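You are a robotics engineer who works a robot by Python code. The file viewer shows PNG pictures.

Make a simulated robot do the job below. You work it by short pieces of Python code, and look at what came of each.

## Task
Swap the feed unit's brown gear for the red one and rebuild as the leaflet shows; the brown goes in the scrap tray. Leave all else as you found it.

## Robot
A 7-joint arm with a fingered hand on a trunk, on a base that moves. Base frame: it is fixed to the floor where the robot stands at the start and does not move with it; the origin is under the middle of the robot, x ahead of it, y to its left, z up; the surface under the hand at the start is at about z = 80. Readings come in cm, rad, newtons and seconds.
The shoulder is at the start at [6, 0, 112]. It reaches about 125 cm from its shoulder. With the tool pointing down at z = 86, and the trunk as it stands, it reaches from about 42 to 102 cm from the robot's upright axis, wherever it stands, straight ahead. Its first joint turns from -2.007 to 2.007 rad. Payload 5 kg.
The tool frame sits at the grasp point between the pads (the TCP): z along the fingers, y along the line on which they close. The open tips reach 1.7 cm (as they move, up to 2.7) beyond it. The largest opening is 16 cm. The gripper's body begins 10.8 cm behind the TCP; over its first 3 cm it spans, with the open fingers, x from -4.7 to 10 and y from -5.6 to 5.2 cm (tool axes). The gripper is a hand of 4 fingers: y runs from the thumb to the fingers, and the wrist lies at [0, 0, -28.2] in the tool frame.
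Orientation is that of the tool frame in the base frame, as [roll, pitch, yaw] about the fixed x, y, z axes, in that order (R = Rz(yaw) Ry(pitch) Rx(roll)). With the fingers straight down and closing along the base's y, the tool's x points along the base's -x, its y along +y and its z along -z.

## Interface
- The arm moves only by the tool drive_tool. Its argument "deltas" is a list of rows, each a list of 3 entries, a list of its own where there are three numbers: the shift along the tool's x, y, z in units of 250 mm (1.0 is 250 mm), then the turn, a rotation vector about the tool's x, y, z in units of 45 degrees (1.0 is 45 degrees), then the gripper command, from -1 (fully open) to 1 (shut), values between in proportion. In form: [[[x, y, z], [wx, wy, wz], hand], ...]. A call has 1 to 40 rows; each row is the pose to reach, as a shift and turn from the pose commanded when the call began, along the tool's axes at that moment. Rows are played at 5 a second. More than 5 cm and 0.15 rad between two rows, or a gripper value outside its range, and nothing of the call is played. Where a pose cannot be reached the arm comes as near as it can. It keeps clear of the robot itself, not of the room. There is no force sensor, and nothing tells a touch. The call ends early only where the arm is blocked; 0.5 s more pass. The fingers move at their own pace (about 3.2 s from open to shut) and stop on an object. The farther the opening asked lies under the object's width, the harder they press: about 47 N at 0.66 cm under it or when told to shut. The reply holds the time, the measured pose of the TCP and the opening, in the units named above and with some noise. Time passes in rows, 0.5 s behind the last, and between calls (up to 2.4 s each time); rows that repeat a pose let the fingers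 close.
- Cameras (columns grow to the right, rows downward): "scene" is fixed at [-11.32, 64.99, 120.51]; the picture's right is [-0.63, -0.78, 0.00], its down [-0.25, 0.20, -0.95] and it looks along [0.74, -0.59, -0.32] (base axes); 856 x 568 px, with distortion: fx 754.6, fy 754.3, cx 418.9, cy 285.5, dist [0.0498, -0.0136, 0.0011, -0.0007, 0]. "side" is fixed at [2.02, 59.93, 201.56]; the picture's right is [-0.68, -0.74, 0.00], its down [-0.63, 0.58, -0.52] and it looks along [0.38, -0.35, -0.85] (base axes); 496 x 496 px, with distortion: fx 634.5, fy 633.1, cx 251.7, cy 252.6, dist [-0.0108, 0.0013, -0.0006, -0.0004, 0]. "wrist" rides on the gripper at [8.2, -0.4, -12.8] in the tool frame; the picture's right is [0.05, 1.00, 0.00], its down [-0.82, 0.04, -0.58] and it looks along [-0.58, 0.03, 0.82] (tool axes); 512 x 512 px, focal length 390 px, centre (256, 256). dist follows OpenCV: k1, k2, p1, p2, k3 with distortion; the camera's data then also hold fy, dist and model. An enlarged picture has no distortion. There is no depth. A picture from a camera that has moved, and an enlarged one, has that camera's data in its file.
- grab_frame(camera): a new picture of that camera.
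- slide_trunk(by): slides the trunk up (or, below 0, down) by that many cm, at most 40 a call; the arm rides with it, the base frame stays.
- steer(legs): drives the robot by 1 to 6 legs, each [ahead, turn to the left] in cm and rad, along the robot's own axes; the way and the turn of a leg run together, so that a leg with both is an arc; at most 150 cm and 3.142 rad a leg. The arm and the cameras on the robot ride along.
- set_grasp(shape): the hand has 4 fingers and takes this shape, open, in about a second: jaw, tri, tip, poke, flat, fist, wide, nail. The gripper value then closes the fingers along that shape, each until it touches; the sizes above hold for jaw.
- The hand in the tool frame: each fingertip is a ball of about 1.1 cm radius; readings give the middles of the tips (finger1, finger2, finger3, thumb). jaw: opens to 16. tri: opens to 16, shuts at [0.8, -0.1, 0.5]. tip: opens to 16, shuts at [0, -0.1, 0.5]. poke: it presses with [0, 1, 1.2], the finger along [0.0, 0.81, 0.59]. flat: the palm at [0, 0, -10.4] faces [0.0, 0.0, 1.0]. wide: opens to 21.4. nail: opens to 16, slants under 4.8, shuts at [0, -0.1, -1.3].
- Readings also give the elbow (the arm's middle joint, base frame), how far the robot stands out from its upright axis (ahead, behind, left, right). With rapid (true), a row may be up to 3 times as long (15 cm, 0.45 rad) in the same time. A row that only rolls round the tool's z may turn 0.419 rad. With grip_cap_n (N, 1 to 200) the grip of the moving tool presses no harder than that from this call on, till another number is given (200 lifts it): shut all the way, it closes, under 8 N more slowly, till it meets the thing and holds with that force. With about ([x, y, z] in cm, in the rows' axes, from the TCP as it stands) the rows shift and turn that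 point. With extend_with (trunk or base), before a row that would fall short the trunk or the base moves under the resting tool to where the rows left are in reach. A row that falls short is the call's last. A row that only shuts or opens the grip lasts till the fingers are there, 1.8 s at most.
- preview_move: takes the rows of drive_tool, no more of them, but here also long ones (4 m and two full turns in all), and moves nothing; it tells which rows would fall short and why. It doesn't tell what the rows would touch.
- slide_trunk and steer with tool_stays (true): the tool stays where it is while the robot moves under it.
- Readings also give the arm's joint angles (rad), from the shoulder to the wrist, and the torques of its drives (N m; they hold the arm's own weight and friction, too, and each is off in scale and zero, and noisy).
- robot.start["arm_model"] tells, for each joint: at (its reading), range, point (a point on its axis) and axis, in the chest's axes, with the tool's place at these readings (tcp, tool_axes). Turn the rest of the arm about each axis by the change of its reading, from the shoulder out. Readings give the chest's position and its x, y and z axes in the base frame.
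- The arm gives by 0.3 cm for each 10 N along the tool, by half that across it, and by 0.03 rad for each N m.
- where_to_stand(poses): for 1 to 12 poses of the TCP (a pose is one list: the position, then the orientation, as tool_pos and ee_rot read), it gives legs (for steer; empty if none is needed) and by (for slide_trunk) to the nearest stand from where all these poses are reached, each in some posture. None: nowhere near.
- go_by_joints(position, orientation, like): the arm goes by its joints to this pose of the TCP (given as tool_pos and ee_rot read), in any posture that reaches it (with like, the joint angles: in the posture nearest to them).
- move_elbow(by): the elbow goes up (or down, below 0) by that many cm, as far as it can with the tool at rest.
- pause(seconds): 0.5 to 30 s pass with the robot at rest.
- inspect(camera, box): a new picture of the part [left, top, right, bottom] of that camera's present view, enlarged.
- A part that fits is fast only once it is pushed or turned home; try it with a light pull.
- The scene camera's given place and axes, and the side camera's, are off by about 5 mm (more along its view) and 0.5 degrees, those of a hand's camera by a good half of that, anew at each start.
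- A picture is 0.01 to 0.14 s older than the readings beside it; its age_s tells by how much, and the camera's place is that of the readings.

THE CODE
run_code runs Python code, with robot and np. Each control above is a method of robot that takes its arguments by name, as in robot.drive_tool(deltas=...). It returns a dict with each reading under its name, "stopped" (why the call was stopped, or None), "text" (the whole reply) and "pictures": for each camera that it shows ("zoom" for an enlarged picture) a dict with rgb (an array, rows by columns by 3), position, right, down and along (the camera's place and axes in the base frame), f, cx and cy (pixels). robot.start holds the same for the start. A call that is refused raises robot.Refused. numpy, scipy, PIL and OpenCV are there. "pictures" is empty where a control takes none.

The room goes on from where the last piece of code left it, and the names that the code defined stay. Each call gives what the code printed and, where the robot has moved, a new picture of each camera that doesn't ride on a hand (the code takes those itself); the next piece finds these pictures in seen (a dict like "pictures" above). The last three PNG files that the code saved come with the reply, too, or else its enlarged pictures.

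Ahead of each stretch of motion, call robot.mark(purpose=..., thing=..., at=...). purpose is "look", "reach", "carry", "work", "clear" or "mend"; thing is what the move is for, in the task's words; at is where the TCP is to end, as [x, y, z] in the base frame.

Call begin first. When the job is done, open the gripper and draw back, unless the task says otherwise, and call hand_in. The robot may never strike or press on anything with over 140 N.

Request:
begin()

```text
The code runs in /workdir/runs/start0.
time_s: 0.0
tool_pos: [41.94, -49.88, 110.67]
ee_rot: [-3.14, 0.002, 3.141]
grip_width: 16.0
shape: jaw
fingertips: [[3.03, 9.1, 0.74], [-0.01, 9.07, 0.65], [-2.99, 8.99, 0.72], [-0.03, -9.1, 0.48]]
joint angles: [1.353, 0.344, 0.504, 1.784, -0.188, 1.059, -2.353]
joint torques: [-1.02, -29.01, 3.59, -13.4, -0.06, -0.14, -0.01]
elbow: [12.31, -19.37, 157.71]
trunk travel left (down, up): [-47.5, 51.5]
robot x, y, heading: [0.07, 0.06, -0.001]
stands out: [48.5, 31.0, 35.0, 60.7]
chest position: [-0.03, -0.1, 111.87]
chest axes: [[1.0, 0.0, 0.0], [0.0, 1.0, 0.0001], [0.0, -0.0001, 1.0]]
at 0 s; pictures: scene, side
```

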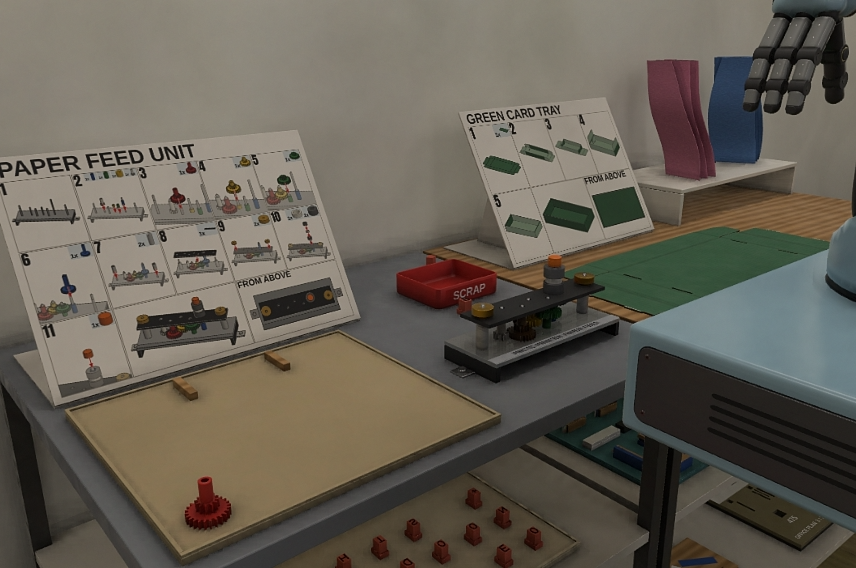

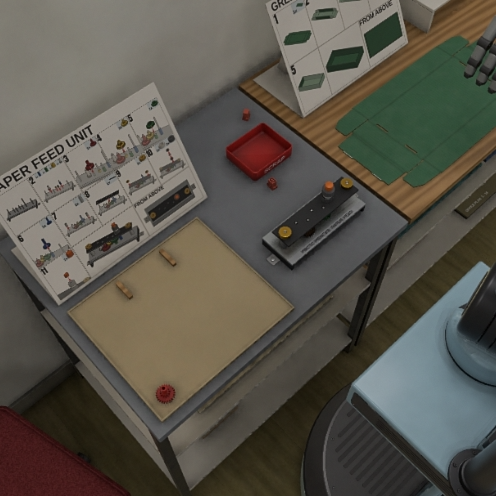

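```python
from PIL import Image
import cv2
def sv(p,name):
    Image.fromarray(np.asarray(p['rgb']).astype(np.uint8)).save(name)
r=robot.inspect(camera='scene',box=[0,120,370,410])
print(r['text'])
print({k:(v if k!='rgb' else np.asarray(v).shape) for k,v in r['pictures']['zoom'].items()})
sv(r['pictures']['zoom'],'a.png')
r=robot.inspect(camera='scene',box=[435,240,635,400])
sv(r['pictures']['zoom'],'b.png')
r=robot.inspect(camera='side',box=[250,165,380,285])
sv(r['pictures']['zoom'],'c.png')
print(robot.start.keys())
print(robot.start['arm_model'])
```

```text
1.96 times; it has an f, cx and cy of its own
{'position': array([-11.32,  64.99, 120.51]), 'right': array([-0.6283, -0.778 ,  0.    ]), 'down': array([-0.2509,  0.2026, -0.9466]), 'along': array([ 0.7364, -0.5947, -0.3225]), 'f': 1481.5, 'cx': 849.9, 'cy': 324.3, 'age_s': 0.023, 'rgb': (569, 856, 3)}
dict_keys(['stopped', 'text', 'time_s', 'tool_pos', 'ee_rot', 'grip_width', 'shape', 'fingertips', 'joint angles', 'joint torques', 'elbow', 'trunk travel left (down, up)', 'robot x, y, heading', 'stands out', 'chest position', 'chest axes', 'pictures', 'arm_model'])
{'at': [1.35315, 0.3447, 0.50353, 1.78425, -0.18919, 1.05959, -2.35235], 'range': [[-1.95477, 1.95477], [-0.31416, 2.70526], [-2.56563, 2.56563], [0.03491, 2.56563], [-2.86234, 2.86234], [-2.00713, 2.00713], [-3.00197, 3.00197]], 'point': [[6.0, 0.01, -9.99], [6.0, 0.01, 0.01], [7.09, -4.93, 14.1], [12.44, -19.48, 45.72], [22.47, -30.58, 42.21], [41.87, -49.85, 26.91], [41.87, -49.86, 19.91]], 'axis': [[0.0, -0.0001, -1.0], [0.9764, 0.2159, 0.0], [0.0729, -0.3298, 0.9412], [0.7571, 0.6326, 0.163], [0.619, -0.615, -0.4885], [0.7044, 0.7098, -0.001], [-0.0001, -0.0013, -1.0]], 'slides': [False, False, False, False, False, False, False], 'tcp': [41.86, -49.89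, -1.27], 'tool_axes': [[-1.0, 0.0, 0.0001], [0.0, 1.0, -0.0013], [-0.0001, -0.0013, -1.0]]}
at 0 s; pictures: a.png, b.png, c.png
```

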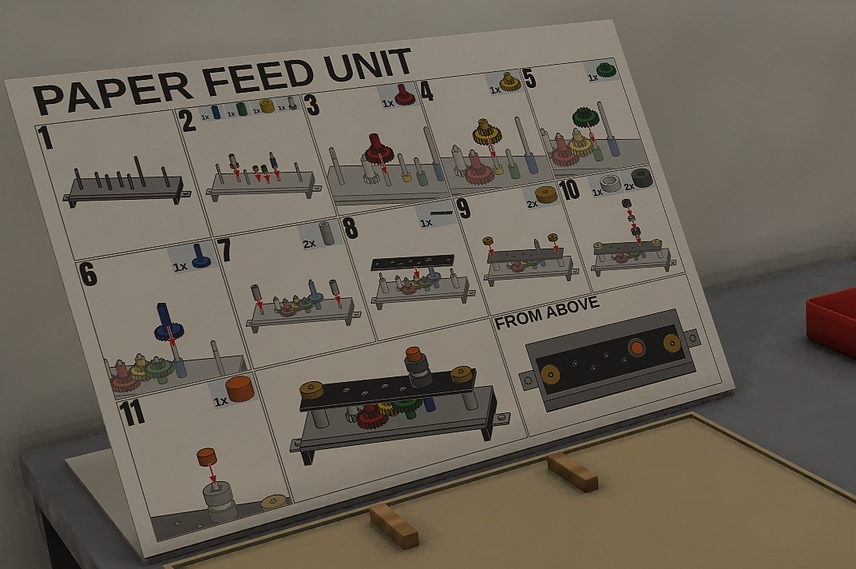

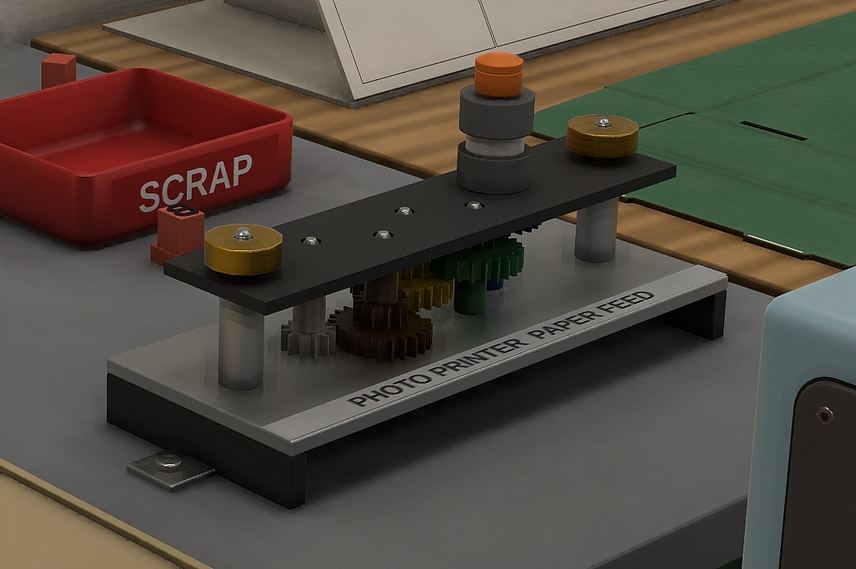

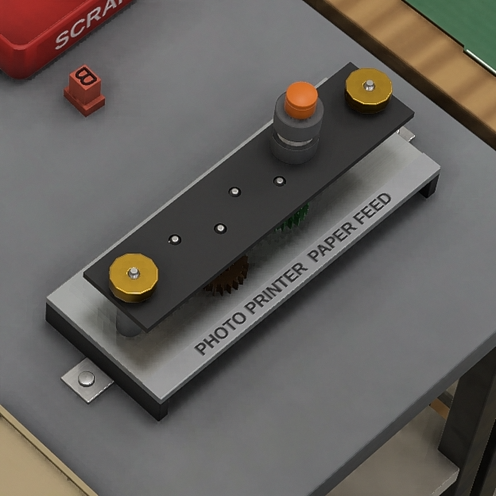

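```python
def zoom(cam,box,name=None):
    r=robot.inspect(camera=cam,box=list(box))
    p=r['pictures']['zoom']
    if name: sv(p,name)
    return p
zoom('scene',[65,155,205,250],'a.png')
zoom('scene',[185,140,325,235],'b.png')
zoom('scene',[10,230,160,330],'c.png')
```

```text
at 0 s; pictures: a.png, b.png, c.png
```

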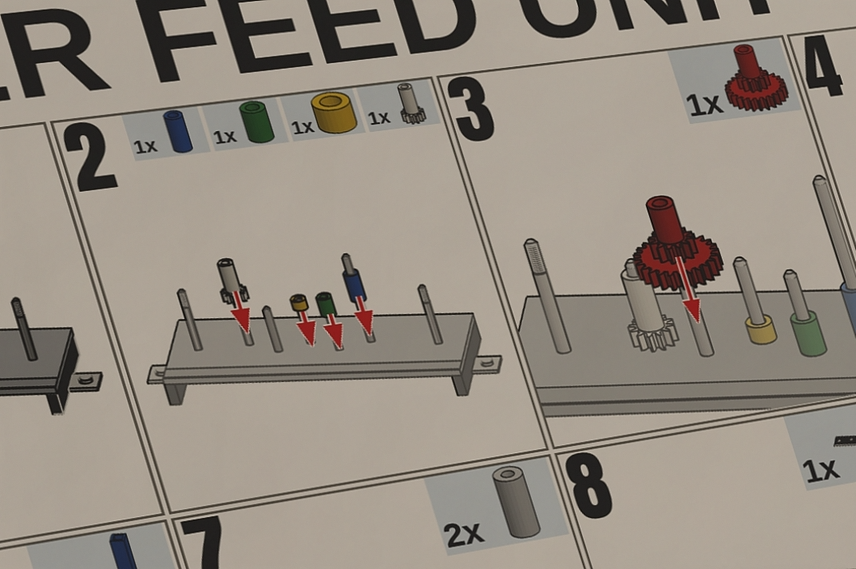

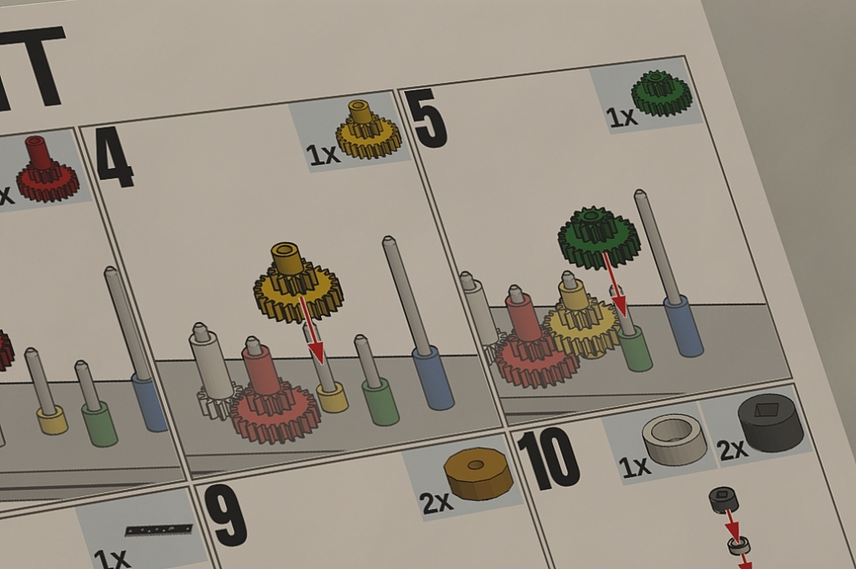

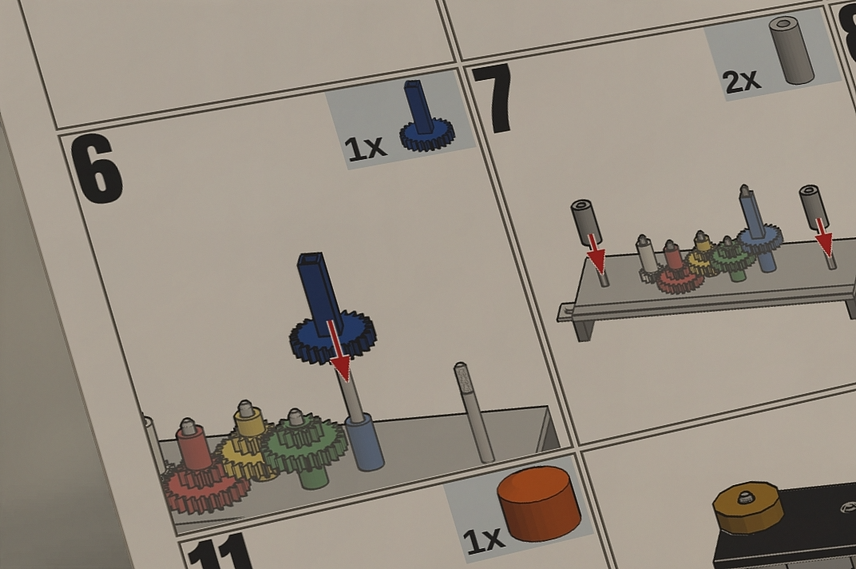

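```python
zoom('scene',[150,200,290,295],'a.png')
zoom('scene',[225,195,365,335],'b.png')
zoom('scene',[110,275,260,375],'c.png')
```

```text
at 0 s; pictures: a.png, b.png, c.png
```

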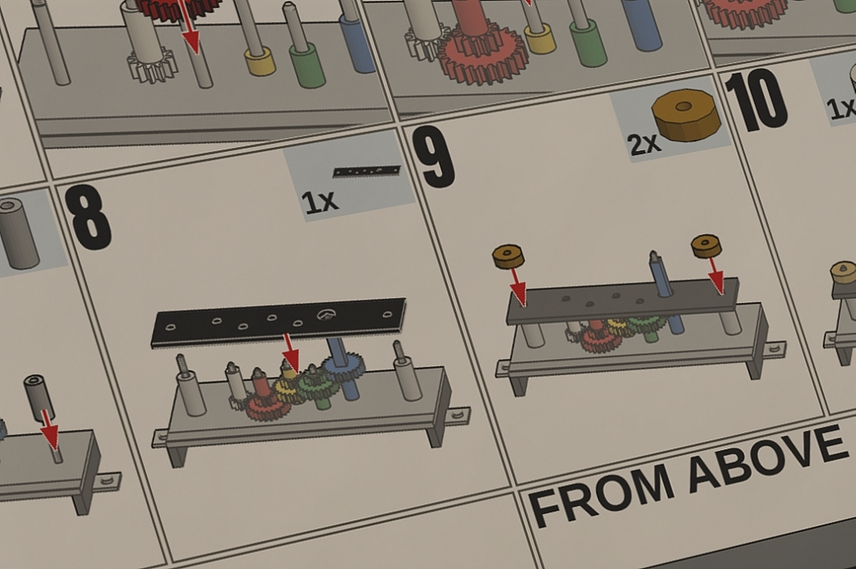

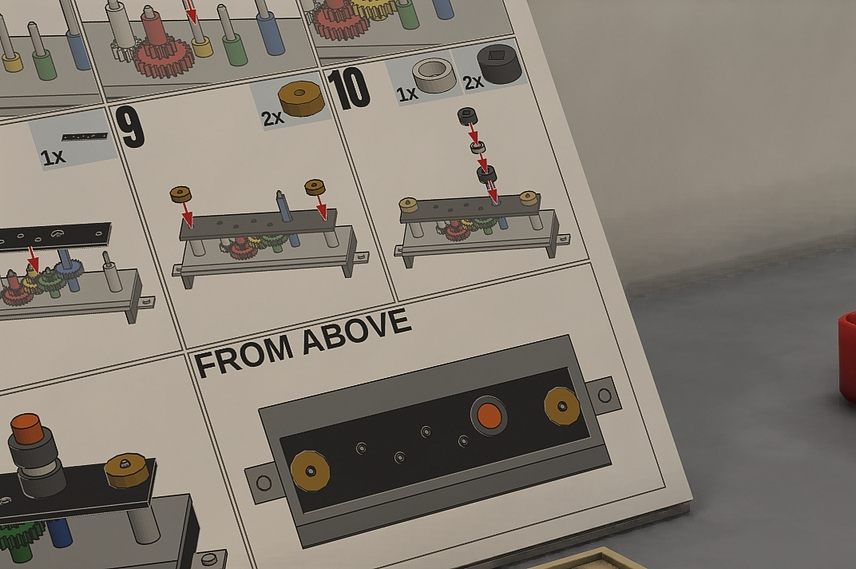

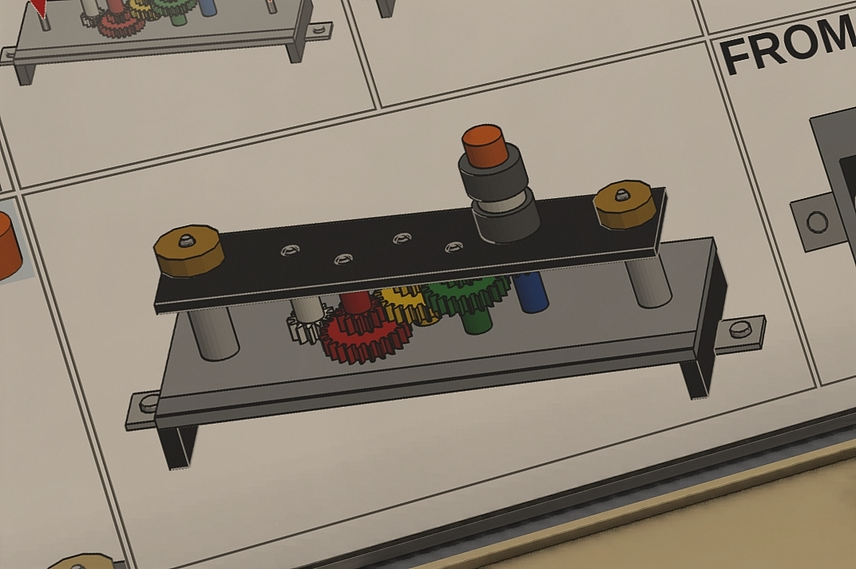

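```python
Z={}
Z['s1']=zoom('scene',[455,270,575,370],'a.png')
Z['s2']=zoom('scene',[510,245,630,345],'b.png')
Z['s3']=zoom('scene',[150,460,270,550],'c.png')
for k in Z: print(k,Z[k]['f'],Z[k]['cx'],Z[k]['cy'])
```

```text
s1 4293.5 -118.1 88.1
s2 4293.5 -429.7 230.2
s3 4797.7 1743.7 -1098.7
at 0 s; pictures: a.png, b.png, c.png
```

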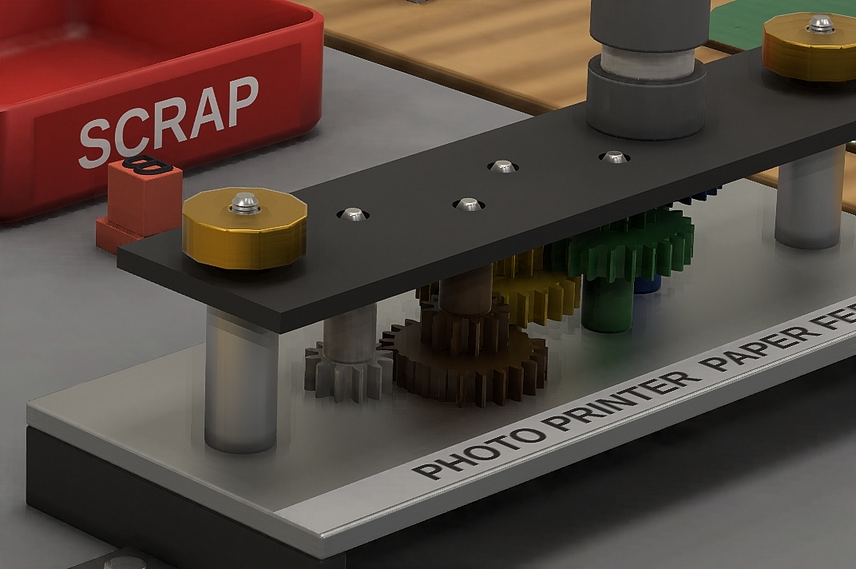

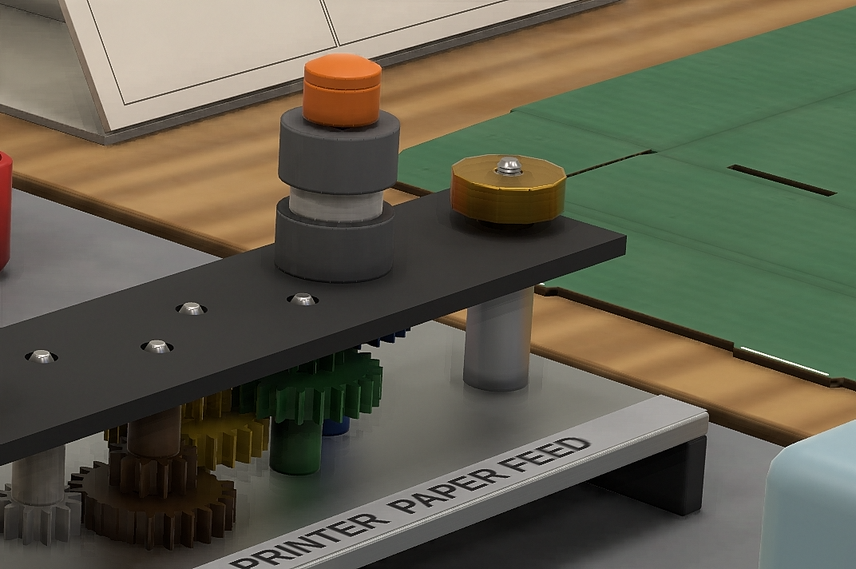

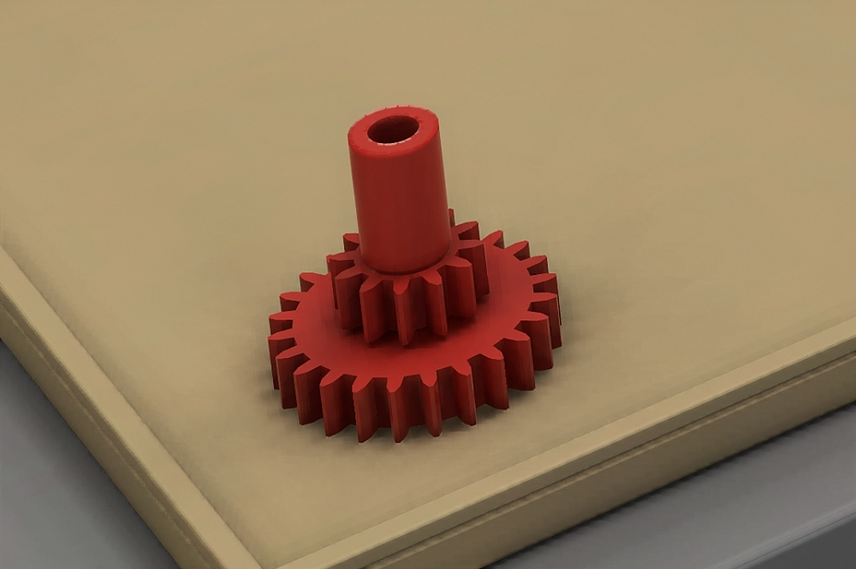

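```python
Z['t1']=zoom('side',[258,195,338,275],'a.png')
Z['t2']=zoom('side',[295,165,375,245],'b.png')
Z['t3']=zoom('side',[125,355,205,435],'c.png')
for k in Z: print(k,Z[k]['f'],Z[k]['cx'],Z[k]['cy'])
```

```text
s1 4293.5 -118.1 88.1
s2 4293.5 -429.7 230.2
s3 4797.7 1743.7 -1098.7
t1 3923.3 -38.7 357.0
t2 3923.3 -267.3 543.0
t3 3911.3 783.1 -633.1
at 0 s; pictures: a.png, b.png, c.png
```

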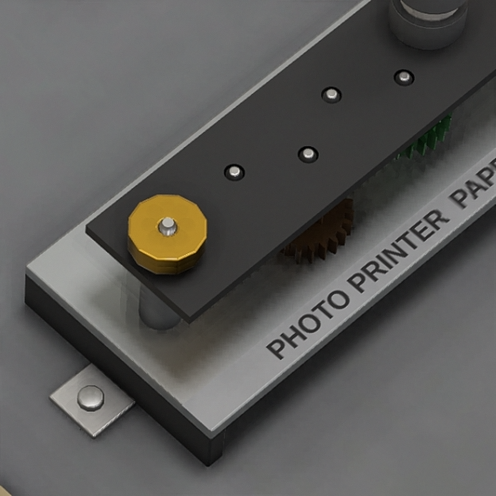

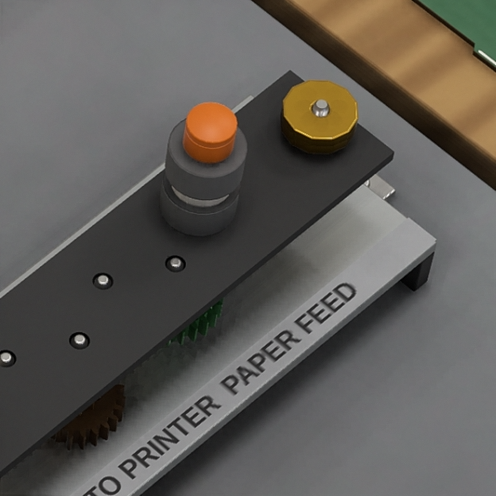

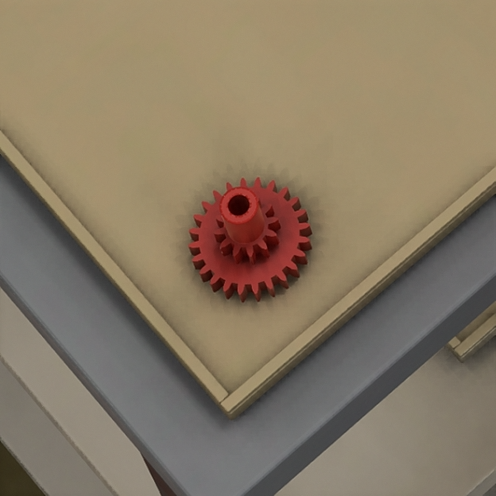

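```python
from scipy.spatial.transform import Rotation as Rot
from scipy.optimize import least_squares
np.set_printoptions(precision=3,suppress=True,linewidth=160)
def ray(p,u,v):
    fy=p.get('fy',p['f'])
    x=(u-p['cx'])/p['f']; y=(v-p['cy'])/fy
    if p.get('dist') is not None:
        q=cv2.undistortPoints(np.array([[[x,y]]],float),np.eye(3),np.array(p['dist'],float))[0,0]; x,y=q
    d=np.array(p['right'])*x+np.array(p['down'])*y+np.array(p['along'])
    return np.array(p['position'],float), d/np.linalg.norm(d)
def tri(*obs):
    A=np.zeros((3,3));b=np.zeros(3);rs=[]
    for p,u,v in obs:
        o,d=ray(p,u,v); M=np.eye(3)-np.outer(d,d); A+=M;b+=M@o; rs.append((o,M))
    X=np.linalg.solve(A,b)
    return X,[round(float(np.linalg.norm(M@(X-o))),3) for o,M in rs]
def onz(p,u,v,z):
    o,d=ray(p,u,v); return o+d*(z-o[2])/d[2]
def proj(p,X):
    d=np.array(X,float)-np.array(p['position']); z=d@np.array(p['along'])
    return np.array([p['cx']+p['f']*(d@np.array(p['right']))/z, p['cy']+p.get('fy',p['f'])*(d@np.array(p['down']))/z])
pts={'nutL':((Z['s1'],244,197),(Z['t1'],168,222)),
'white':((Z['s1'],352,211),(Z['t1'],234,171)),
'brown':((Z['s1'],469,201),(Z['t1'],309,154)),
'yellow':((Z['s1'],503,163),(Z['t1'],331,94)),
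'green':((Z['s1'],614,154),(Z['t1'],404,76)),
'nutR':((Z['s2'],509,160),(Z['t2'],321,104)),
'cap':((Z['s2'],343,66),(Z['t2'],211,122)),
'red':((Z['s3'],393,129),(Z['t3'],239,205)),
'plateNL':((Z['s1'],281,315),(Z['t1'],190,316)),
'plateFL':((Z['s1'],117,250),(Z['t1'],86,224)),
'plateNR':((Z['s2'],626,236),(Z['t2'],394,151)),
'baseNL':((Z['s1'],325,537),(Z['t1'],213,432)),
'baseFL':((Z['s1'],27,403),(Z['t1'],26,264)),
'baseNR':((Z['s2'],708,413),(Z['t2'],436,240)),
'matcorner':((Z['s3'],270,575),(Z['t3'],229,408)),
}
for k,o in pts.items(): print(k,*tri(*o))
S=robot.start['pictures']; print(S.keys()); print({k:v for k,v in S['scene'].items() if k!='rgb'})
for k,a,b in [('matNR',(499,413),(293,306)),('matFL',(67,411),(68,313)),('matFR',(338,331),(198,218)),('blk1',(184,383),(124,287)),('blk2',(276,355),(168,255)),('tray',(447,272),(259,149))]:
    print(k,*tri((S['scene'],*a),(S['side'],*b)))
Z['s4']=zoom('scene',[160,325,310,425],'a.png')
Z['t4']=zoom('side',[105,225,195,315],'b.png')
Z['t5']=zoom('side',[215,105,305,195],'c.png')
```

```text
nutL [52.424  3.501 87.926] [0.141, 0.141]
white [53.011 -0.448 86.504] [0.157, 0.157]
brown [51.702 -2.887 86.556] [0.151, 0.151]
yellow [52.986 -5.338 86.56 ] [0.172, 0.172]
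green [51.765 -7.821 86.566] [0.16, 0.16]
nutR [ 52.402 -15.9    88.123] [0.162, 0.162]
cap [ 53.012 -10.238  91.45 ] [0.155, 0.155]
red [44.116 44.03  83.681] [0.17, 0.17]
plateNL [49.815  4.851 86.3  ] [0.158, 0.158]
plateFL [55.082  4.822 86.208] [0.152, 0.152]
plateNR [ 49.812 -17.329  86.533] [0.163, 0.163]
baseNL [47.511  5.648 82.158] [0.185, 0.185]
baseFL [57.219  5.601 82.012] [0.177, 0.177]
baseNR [ 47.657 -18.227  82.331] [0.193, 0.193]
matcorner [40.238 47.837 80.612] [0.288, 0.288]
dict_keys(['scene', 'wrist', 'side'])
{'position': array([-11.32,  64.99, 120.51]), 'right': array([-0.628, -0.778,  0.   ]), 'down': array([-0.251,  0.203, -0.947]), 'along': array([ 0.736, -0.595, -0.323]), 'f': 754.6, 'cx': 418.9, 'cy': 285.5, 'fy': 754.3, 'dist': array([ 0.05 , -0.014,  0.001, -0.001,  0.   ]), 'model': 'radial', 'age_s': 0.023}
matNR [40.695 12.016 80.653] [0.224, 0.224]
matFL [72.206 48.016 80.006] [0.252, 0.252]
matFR [72.124 12.199 80.356] [0.026, 0.026]
blk1 [68.709 35.847 80.978] [0.071, 0.071]
blk2 [68.461 23.886 81.258] [0.044, 0.044]
tray [ 75.733 -10.788  83.493] [0.25, 0.25]
at 0 s; pictures: a.png, b.png, c.png
```

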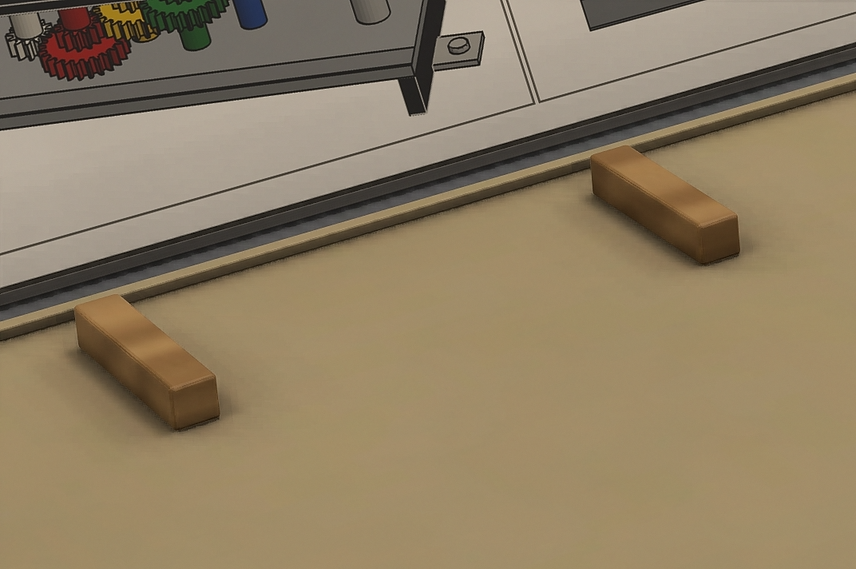

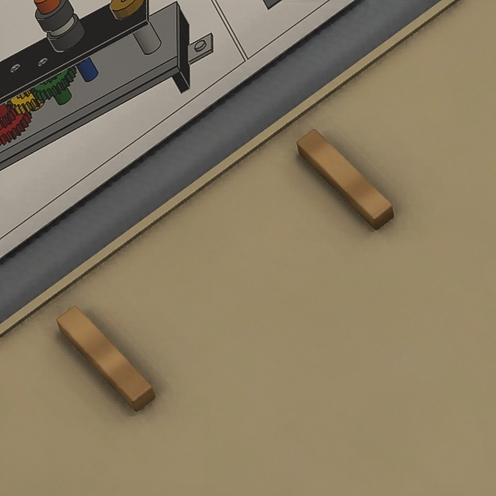

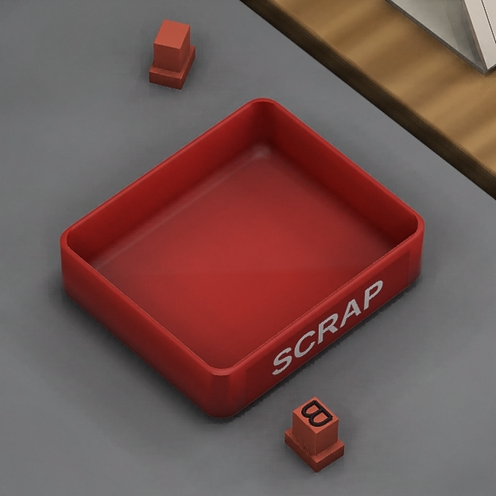

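```python
w=robot.grab_frame(camera='wrist'); print(w['text']); sv(w['pictures']['wrist'],'a.png')
print({k:v for k,v in w['pictures']['wrist'].items() if k!='rgb'})
zoom('scene',[700,0,856,130],'b.png')
zoom('scene',[40,310,140,400],'c.png')
```

```text
taken
{'position': array([ 33.66, -50.36, 123.47]), 'right': array([-0.053,  0.999, -0.001]), 'down': array([0.817, 0.044, 0.576]), 'along': array([ 0.575,  0.029, -0.818]), 'f': 389.9, 'cx': 256.0, 'cy': 256.0, 'age_s': 0.02}
at 0 s; pictures: a.png, b.png, c.png
```

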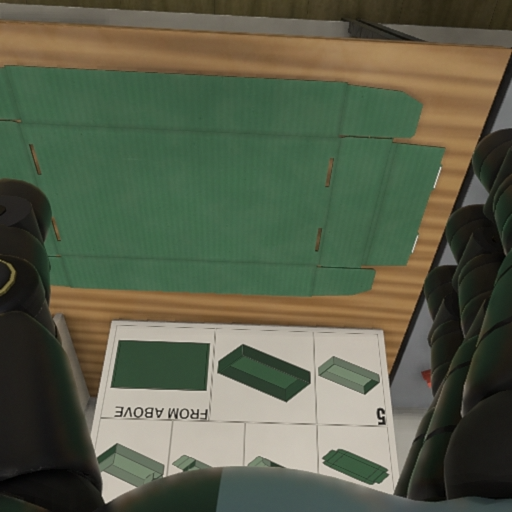

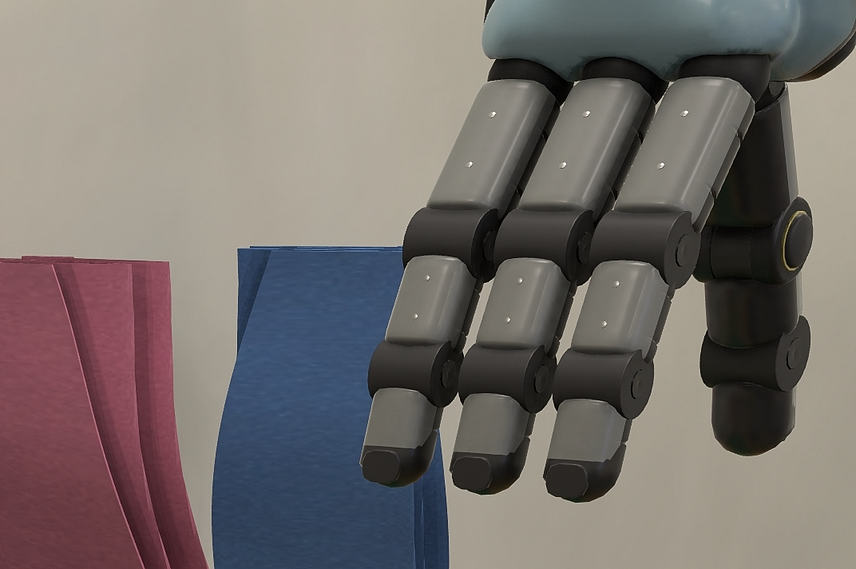

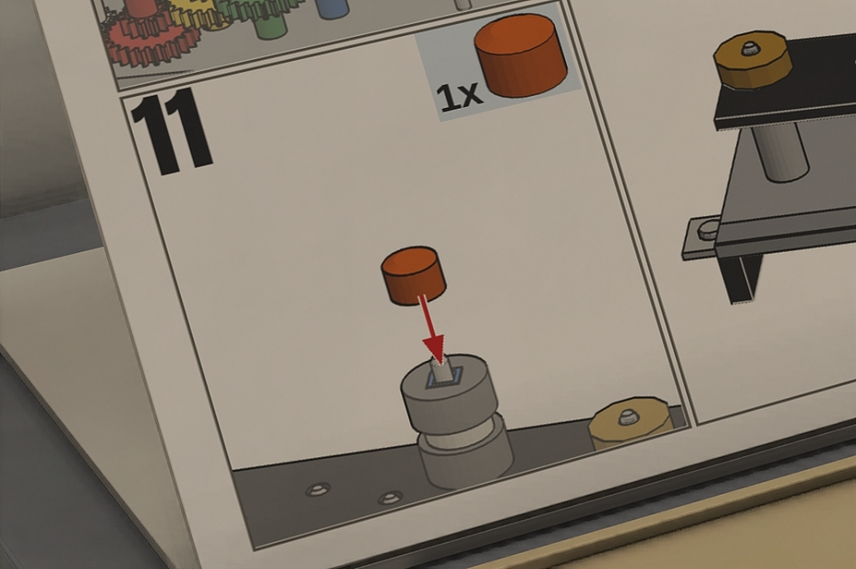

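```python
def Rpsi(psi):
    return Rot.from_euler('xyz',[np.pi,0,np.pi+psi]).as_matrix()
ps=np.array([robot.grab_frame(camera='wrist')['pictures']['wrist']['position'] for i in range(6)]); print(ps)
g_=robot.grab_frame(camera='wrist'); print(g_.keys())
class St: pass
C=St(); C.p=np.array([41.9,-49.93,110.65]); C.psi=0.0; C.w=16.0; C.last=robot.start; C.log=[]
def gv(w): return float(np.clip(1-w/8.0,-1,1))
def rows_from(poses):
    R0=Rpsi(C.psi); out=[]
    for p,psi,w in poses:
        d=R0.T@(np.array(p)-C.p)/25.0
        out.append([[float(x) for x in d],[0.0,0.0,float(-(psi-C.psi)/(np.pi/4))],gv(w)])
    return out
def seg(p0,psi0,w0,p1,psi1,w1,step=3.5,n=None,ease=True):
    p0=np.array(p0,float);p1=np.array(p1,float)
    k=1.5 if ease else 1.0
    if n is None: n=int(np.ceil(max(k*np.linalg.norm(p1-p0)/step,k*abs(psi1-psi0)/0.14,1)))
    o=[]
    for i in range(1,n+1):
        t=i/n; s=t*t*(3-2*t) if ease else t
        o.append((p0+(p1-p0)*s,psi0+(psi1-psi0)*s,w0+(w1-w0)*t))
    return o
P=seg(C.p,0,16,[53,-10.2,100],-np.pi/2,4.0)
print(len(P))
print(robot.preview_move(deltas=rows_from(P))['text'])
```

```text
[[ 33.66 -50.36 123.47]
 [ 33.66 -50.36 123.47]
 [ 33.66 -50.36 123.47]
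 [ 33.66 -50.36 123.47]
 [ 33.66 -50.36 123.47]
 [ 33.66 -50.36 123.47]]
dict_keys(['stopped', 'text', 'taken', 'pictures'])
19
every row is in reach
fingertips at the last pose, as now bent (base frame): [[62.0, -7.2, 99.3], [62.0, -10.2, 99.3], [62.0, -13.2, 99.3], [43.8, -10.2, 99.6]]
at 0 s; pictures: scene, side
```

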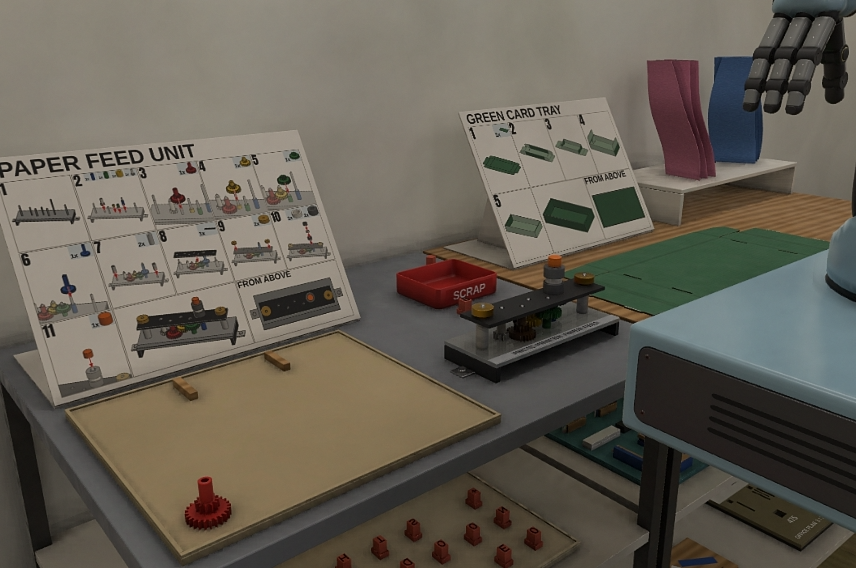

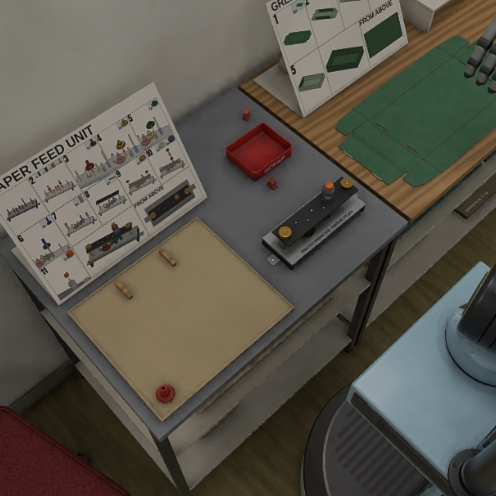

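```python
def rd(r,short=True):
    e=Rot.from_euler('xyz',r['ee_rot']).as_matrix()
    err=Rot.from_matrix(e@Rpsi(C.psi).T).as_rotvec()
    print('t',r['time_s'],'stop',r['stopped'],'pos',np.array(r['tool_pos']),'cmd',C.p,'psi %.3f'%C.psi,'roterr',err,'w',r['grip_width'],'/',round(C.w,2))
    print('   tips',r['fingertips'],'\n   q',r['joint angles'],'tq',r['joint torques'])
def play(poses,cap=None,show=True):
    r=None
    for i in range(0,len(poses),40):
        ch=poses[i:i+40]
        kw={} if cap is None else {'grip_cap_n':cap}
        r=robot.drive_tool(deltas=rows_from(ch),**kw)
        C.p=np.array(ch[-1][0],float);C.psi=ch[-1][1];C.w=ch[-1][2];C.last=r
        C.log.append((C.p.copy(),C.psi,C.w,{k:v for k,v in r.items() if k!='pictures'}))
        if r['stopped']:
            print('STOPPED',r['text']); break
    if show: rd(r)
    return r
robot.mark(purpose='reach',thing='orange cap',at=[53,-10.2,91.5])
r=robot.set_grasp(shape='tip'); print(r['text'])
r=play(P); print(r['text'])
def wr(name=None):
    p=robot.grab_frame(camera='wrist')['pictures']['wrist']
    if name: sv(p,name)
    return p
W={}
W['h0']=wr('a.png')
zoom('scene',[460,110,660,330],'b.png')
```

```text
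time_s: 0.9
tool_pos: [41.94, -49.88, 110.67]
ee_rot: [-3.14, 0.002, 3.141]
grip_width: 16.0
shape: tip
fingertips: [[2.97, 12.39, -1.53], [-0.01, 9.07, 0.65], [-2.96, 12.46, -1.34], [0.06, -9.27, 0.43]]
joint angles: [1.353, 0.346, 0.504, 1.784, -0.188, 1.059, -2.353]
joint torques: [-2.41, -29.15, 3.5, -13.58, -0.03, -0.14, -0.12]
elbow: [12.31, -19.37, 157.71]
trunk travel left (down, up): [-47.5, 51.5]
robot x, y, heading: [0.07, 0.06, -0.001]
stands out: [48.5, 31.0, 35.0, 60.8]
chest position: [-0.03, -0.1, 111.87]
chest axes: [[1.0, 0.0, 0.0], [0.0, 1.0, 0.0001], [0.0, -0.0001, 1.0]]
t 5.2 stop None pos [ 52.91 -10.3   99.84] cmd [ 53.  -10.2 100. ] psi -1.571 roterr [-0.002 -0.002 -0.001] w 4.28 / 4.0
   tips [[3.05, 12.25, -1.36], [0.02, 3.17, 0.66], [-3.02, 12.27, -1.27], [0.04, -3.44, 0.39]] 
   q [0.63, 0.227, 0.461, 2.217, -0.157, 0.724, -0.059] tq [-1.26, -22.98, 1.93, -10.95, 0.15, -0.5, 0.02]
time_s: 5.2
tool_pos: [52.91, -10.3, 99.84]
ee_rot: [3.14, 0.002, 1.57]
grip_width: 4.28
shape: tip
fingertips: [[3.05, 12.25, -1.36], [0.02, 3.17, 0.66], [-3.02, 12.27, -1.27], [0.04, -3.44, 0.39]]
joint angles: [0.63, 0.227, 0.461, 2.217, -0.157, 0.724, -0.059]
joint torques: [-1.26, -22.98, 1.93, -10.95, 0.15, -0.5, 0.02]
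elbow: [19.33, -7.19, 159.77]
joints allow a turn about the tool's z of: [3.316, -3.84]
trunk travel left (down, up): [-47.5, 51.5]
robot x, y, heading: [0.07, 0.06, -0.001]
stands out: [66.7, 31.0, 35.0, 35.0]
chest position: [-0.03, -0.08, 111.89]
chest axes: [[1.0, 0.0, 0.0], [0.0, 1.0, -0.0001], [0.0, 0.0001, 1.0]]
at 5 s; pictures: scene, side, a.png, b.png
```

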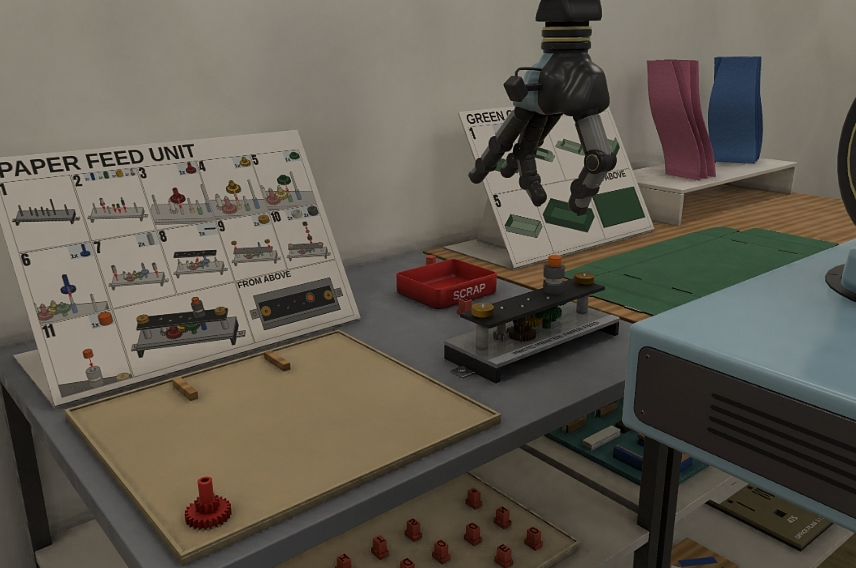

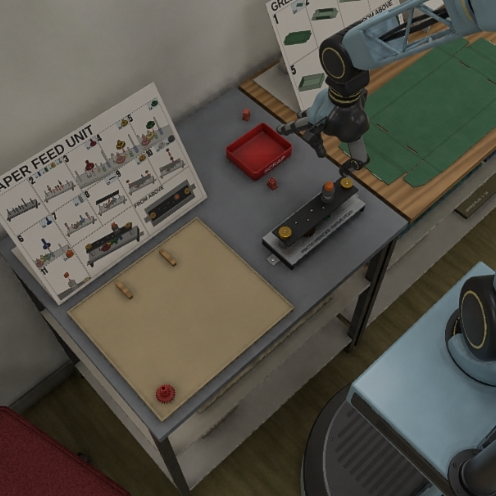

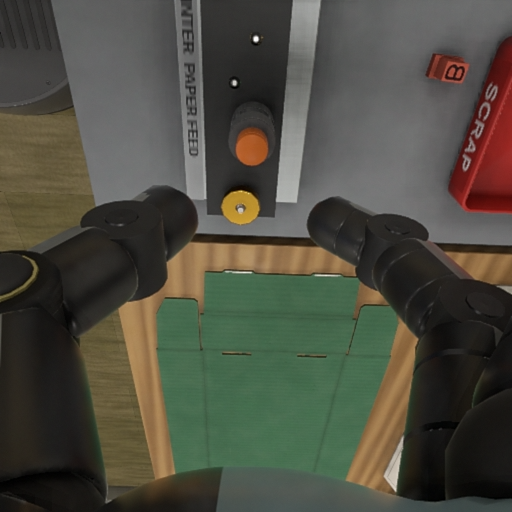

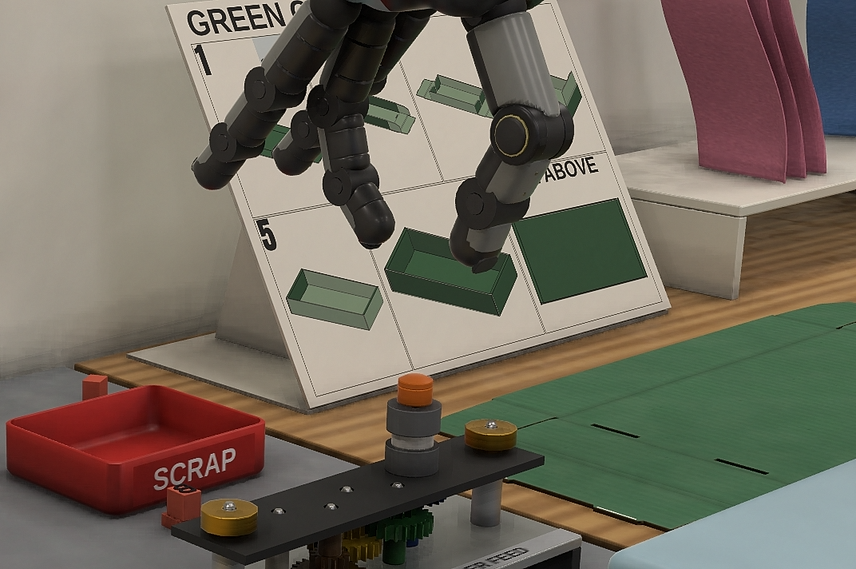

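```python
Z['f1']=zoom('scene',[505,150,625,240],'a.png')
W['h0a']=zoom('wrist',[190,95,320,235],'b.png')
W['h0b']=zoom('wrist',[180,0,320,140],'c.png')
for k in ['h0a','h0b']: print({a:b for a,b in W[k].items() if a!='rgb'})
```

```text
{'position': array([ 52.54,  -2.12, 112.72]), 'right': array([0.999, 0.05 , 0.002]), 'down': array([ 0.039, -0.813,  0.581]), 'along': array([ 0.031, -0.58 , -0.814]), 'f': 1425.8, 'cx': 259.7, 'cy': 588.8, 'age_s': 0.022}
{'position': array([ 52.54,  -2.12, 112.72]), 'right': array([0.999, 0.05 , 0.002]), 'down': array([ 0.039, -0.813,  0.581]), 'along': array([ 0.031, -0.58 , -0.814]), 'f': 1425.8, 'cx': 277.9, 'cy': 936.2, 'age_s': 0.022}
at 5 s; pictures: a.png, b.png, c.png
```

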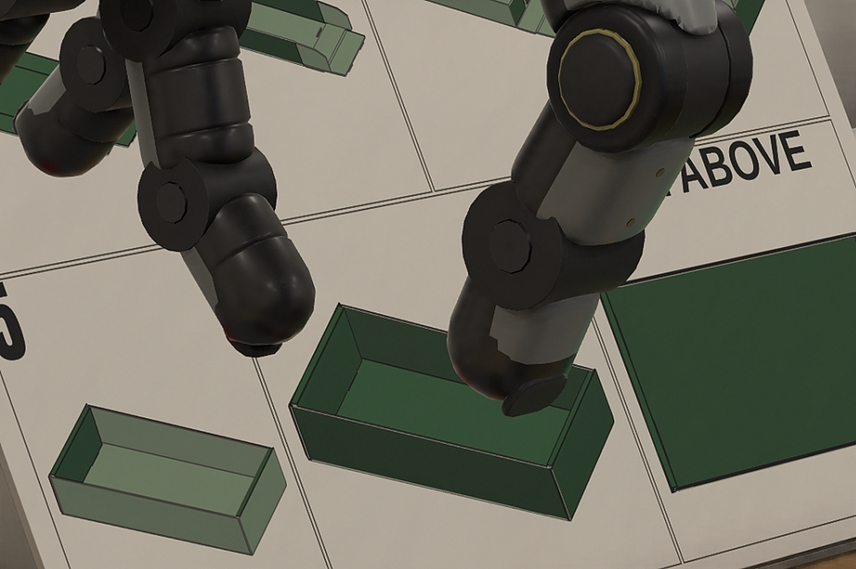

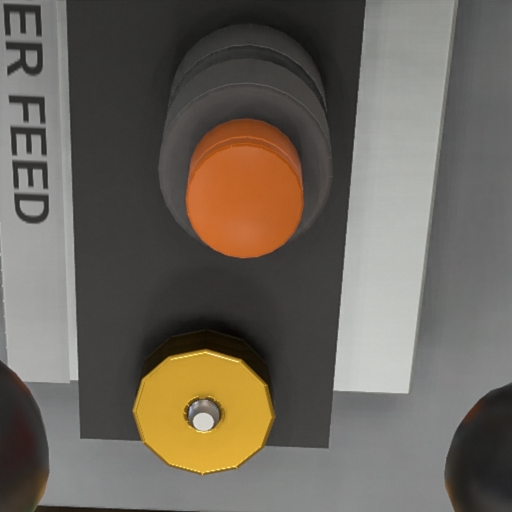

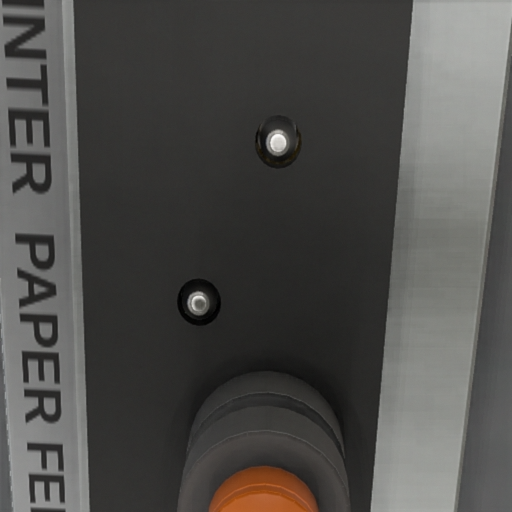

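```python
def overlay(p,name,pts=(),circles=(),lines=(),scale=1):
    im=np.ascontiguousarray(np.asarray(p['rgb']).astype(np.uint8)).copy()
    if scale!=1: im=cv2.resize(im,None,fx=scale,fy=scale,interpolation=cv2.INTER_CUBIC)
    def T(q): return (int(round(((q[0]+0.5)*scale-0.5)*16)),int(round(((q[1]+0.5)*scale-0.5)*16)))
    for q in pts: cv2.circle(im,T(q),24,(0,255,255),-1,cv2.LINE_AA,4)
    for (q,rr) in circles: cv2.circle(im,T(q),int(rr*scale*16),(0,255,0),1,cv2.LINE_AA,4)
    for L in lines:
        for a,b in zip(L[:-1],L[1:]): cv2.line(im,T(a),T(b),(0,255,0),1,cv2.LINE_AA,4)
    Image.fromarray(im).save(name)
def tipw(r,i):
    R=Rot.from_euler('xyz',r['ee_rot']).as_matrix(); return np.array(r['tool_pos'])+R@np.array(r['fingertips'][i])
def depth(p,X): return (np.array(X)-np.array(p['position']))@np.array(p['along'])
def bright(p,g=0.6):
    q=dict(p); q['rgb']=(255*(np.asarray(p['rgb'])/255.0)**g).astype(np.uint8); return q
W['h0t']=zoom('wrist',[110,170,210,270]); W['h0f']=zoom('wrist',[295,180,395,280])
r=C.last
for p,i,n in [(W['h0t'],3,'a.png'),(W['h0f'],1,'b.png')]:
    X=tipw(r,i); print(X,proj(p,X),1.1*p['f']/depth(p,X))
    overlay(bright(p),n,pts=[proj(p,X)],circles=[(proj(p,X),1.1*p['f']/depth(p,X))])
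p=Z['f1']
overlay(bright(p),'c.png',pts=[proj(p,tipw(r,i)) for i in range(4)],circles=[(proj(p,tipw(r,i)),1.1*p['f']/depth(p,tipw(r,i))) for i in range(4)])
print([proj(p,tipw(r,i)) for i in range(4)])
print('nutR',tri((Z['s2'],509,160),(Z['t2'],321,104),(W['h0a'],203,421)), onz(W['h0a'],203,421,88.12))
print('cap',onz(W['h0a'],245,201,91.4))
print('yellow',onz(W['h0b'],278,143,86.56),'green',onz(W['h0b'],198,303,86.56))
```

```text
[ 49.471 -10.258  99.444] [294.701 282.756] 142.2816431500013
[ 56.081 -10.284  99.185] [190.405 252.103] 138.42711101305494
[array([-124.28 ,  152.208]), array([270.502, 291.581]), array([ 69.256, 125.03 ]), array([514.47 , 332.712])]
nutR (array([ 52.229, -15.68 ,  88.264]), [0.165, 0.212, 0.093]) [ 52.163 -15.684  88.12 ]
cap [ 52.756 -10.008  91.4  ]
yellow [52.748 -5.064 86.56 ] green [51.501 -7.537 86.56 ]
at 5 s; pictures: a.png, b.png, c.png
```

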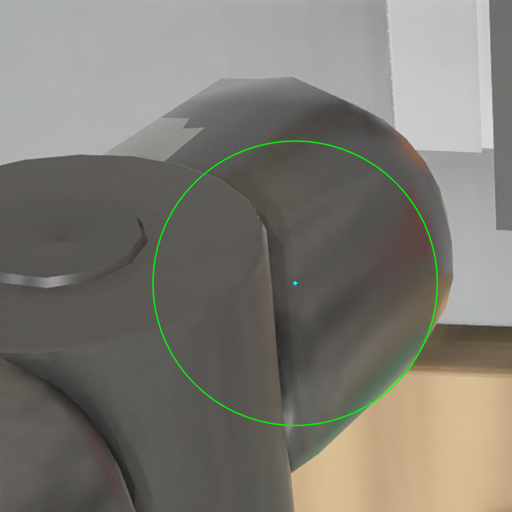

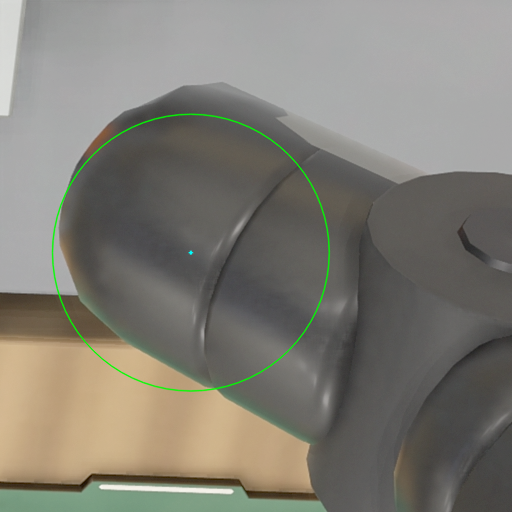

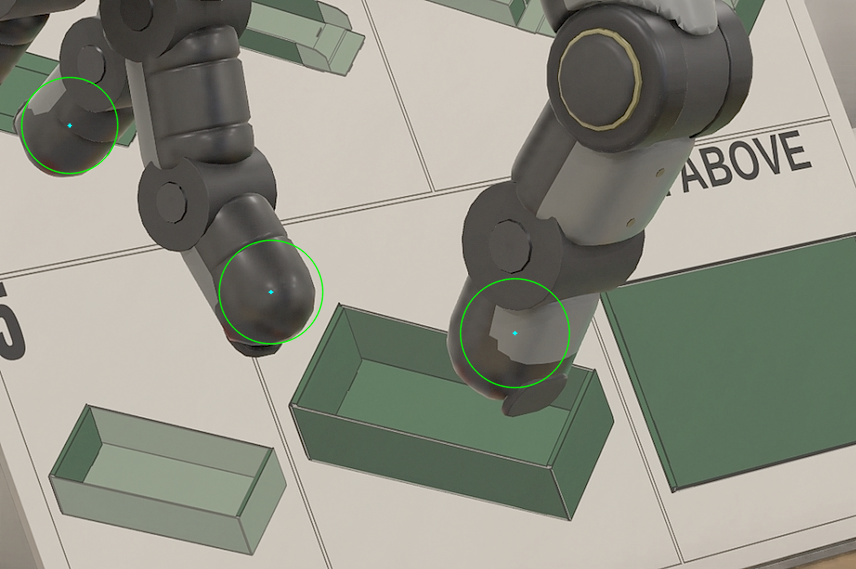

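```python
robot.mark(purpose='reach',thing='orange cap',at=[52.85,-10.2,90.3])
r=robot.set_grasp(shape='nail'); C.w=16.0; print(r['fingertips'])
def go(p=None,psi=None,w=None,step=3.5,n=None,hold=0,cap=None,show=True,ease=True):
    p=C.p if p is None else np.array(p,float); psi=C.psi if psi is None else psi; w=C.w if w is None else w
    P=seg(C.p,C.psi,C.w,p,psi,w,step=step,n=n,ease=ease)+[(p,psi,w)]*hold
    return play(P,cap=cap,show=show)
r=go([52.95,-10.1,94.0],w=3.2,n=13)
R1=r
W['h1']=wr()
Z['f2']=zoom('scene',[495,195,615,295],'a.png')
W['h1a']=zoom('wrist',[150,130,350,330],'b.png')
sv(W['h1'],'c.png')
```

```text
[[2.98, 12.33, -1.38], [-0.02, 8.54, 0.79], [-2.99, 12.35, -1.37], [-0.03, -8.84, 0.58]]
t 10.2 stop None pos [ 53.   -10.04  94.14] cmd [ 52.95 -10.1   94.  ] psi -1.571 roterr [-0.002 -0.002 -0.001] w 3.22 / 3.2
   tips [[3.0, 12.17, -1.33], [-0.01, 2.48, -1.26], [-3.01, 12.15, -1.3], [0.01, -2.9, -1.39]] 
   q [0.576, 0.328, 0.414, 2.257, -0.237, 0.595, 0.016] tq [-2.18, -25.36, 2.11, -9.56, -0.05, -0.38, -0.11]
at 10 s; pictures: scene, side, a.png, b.png, c.png
```

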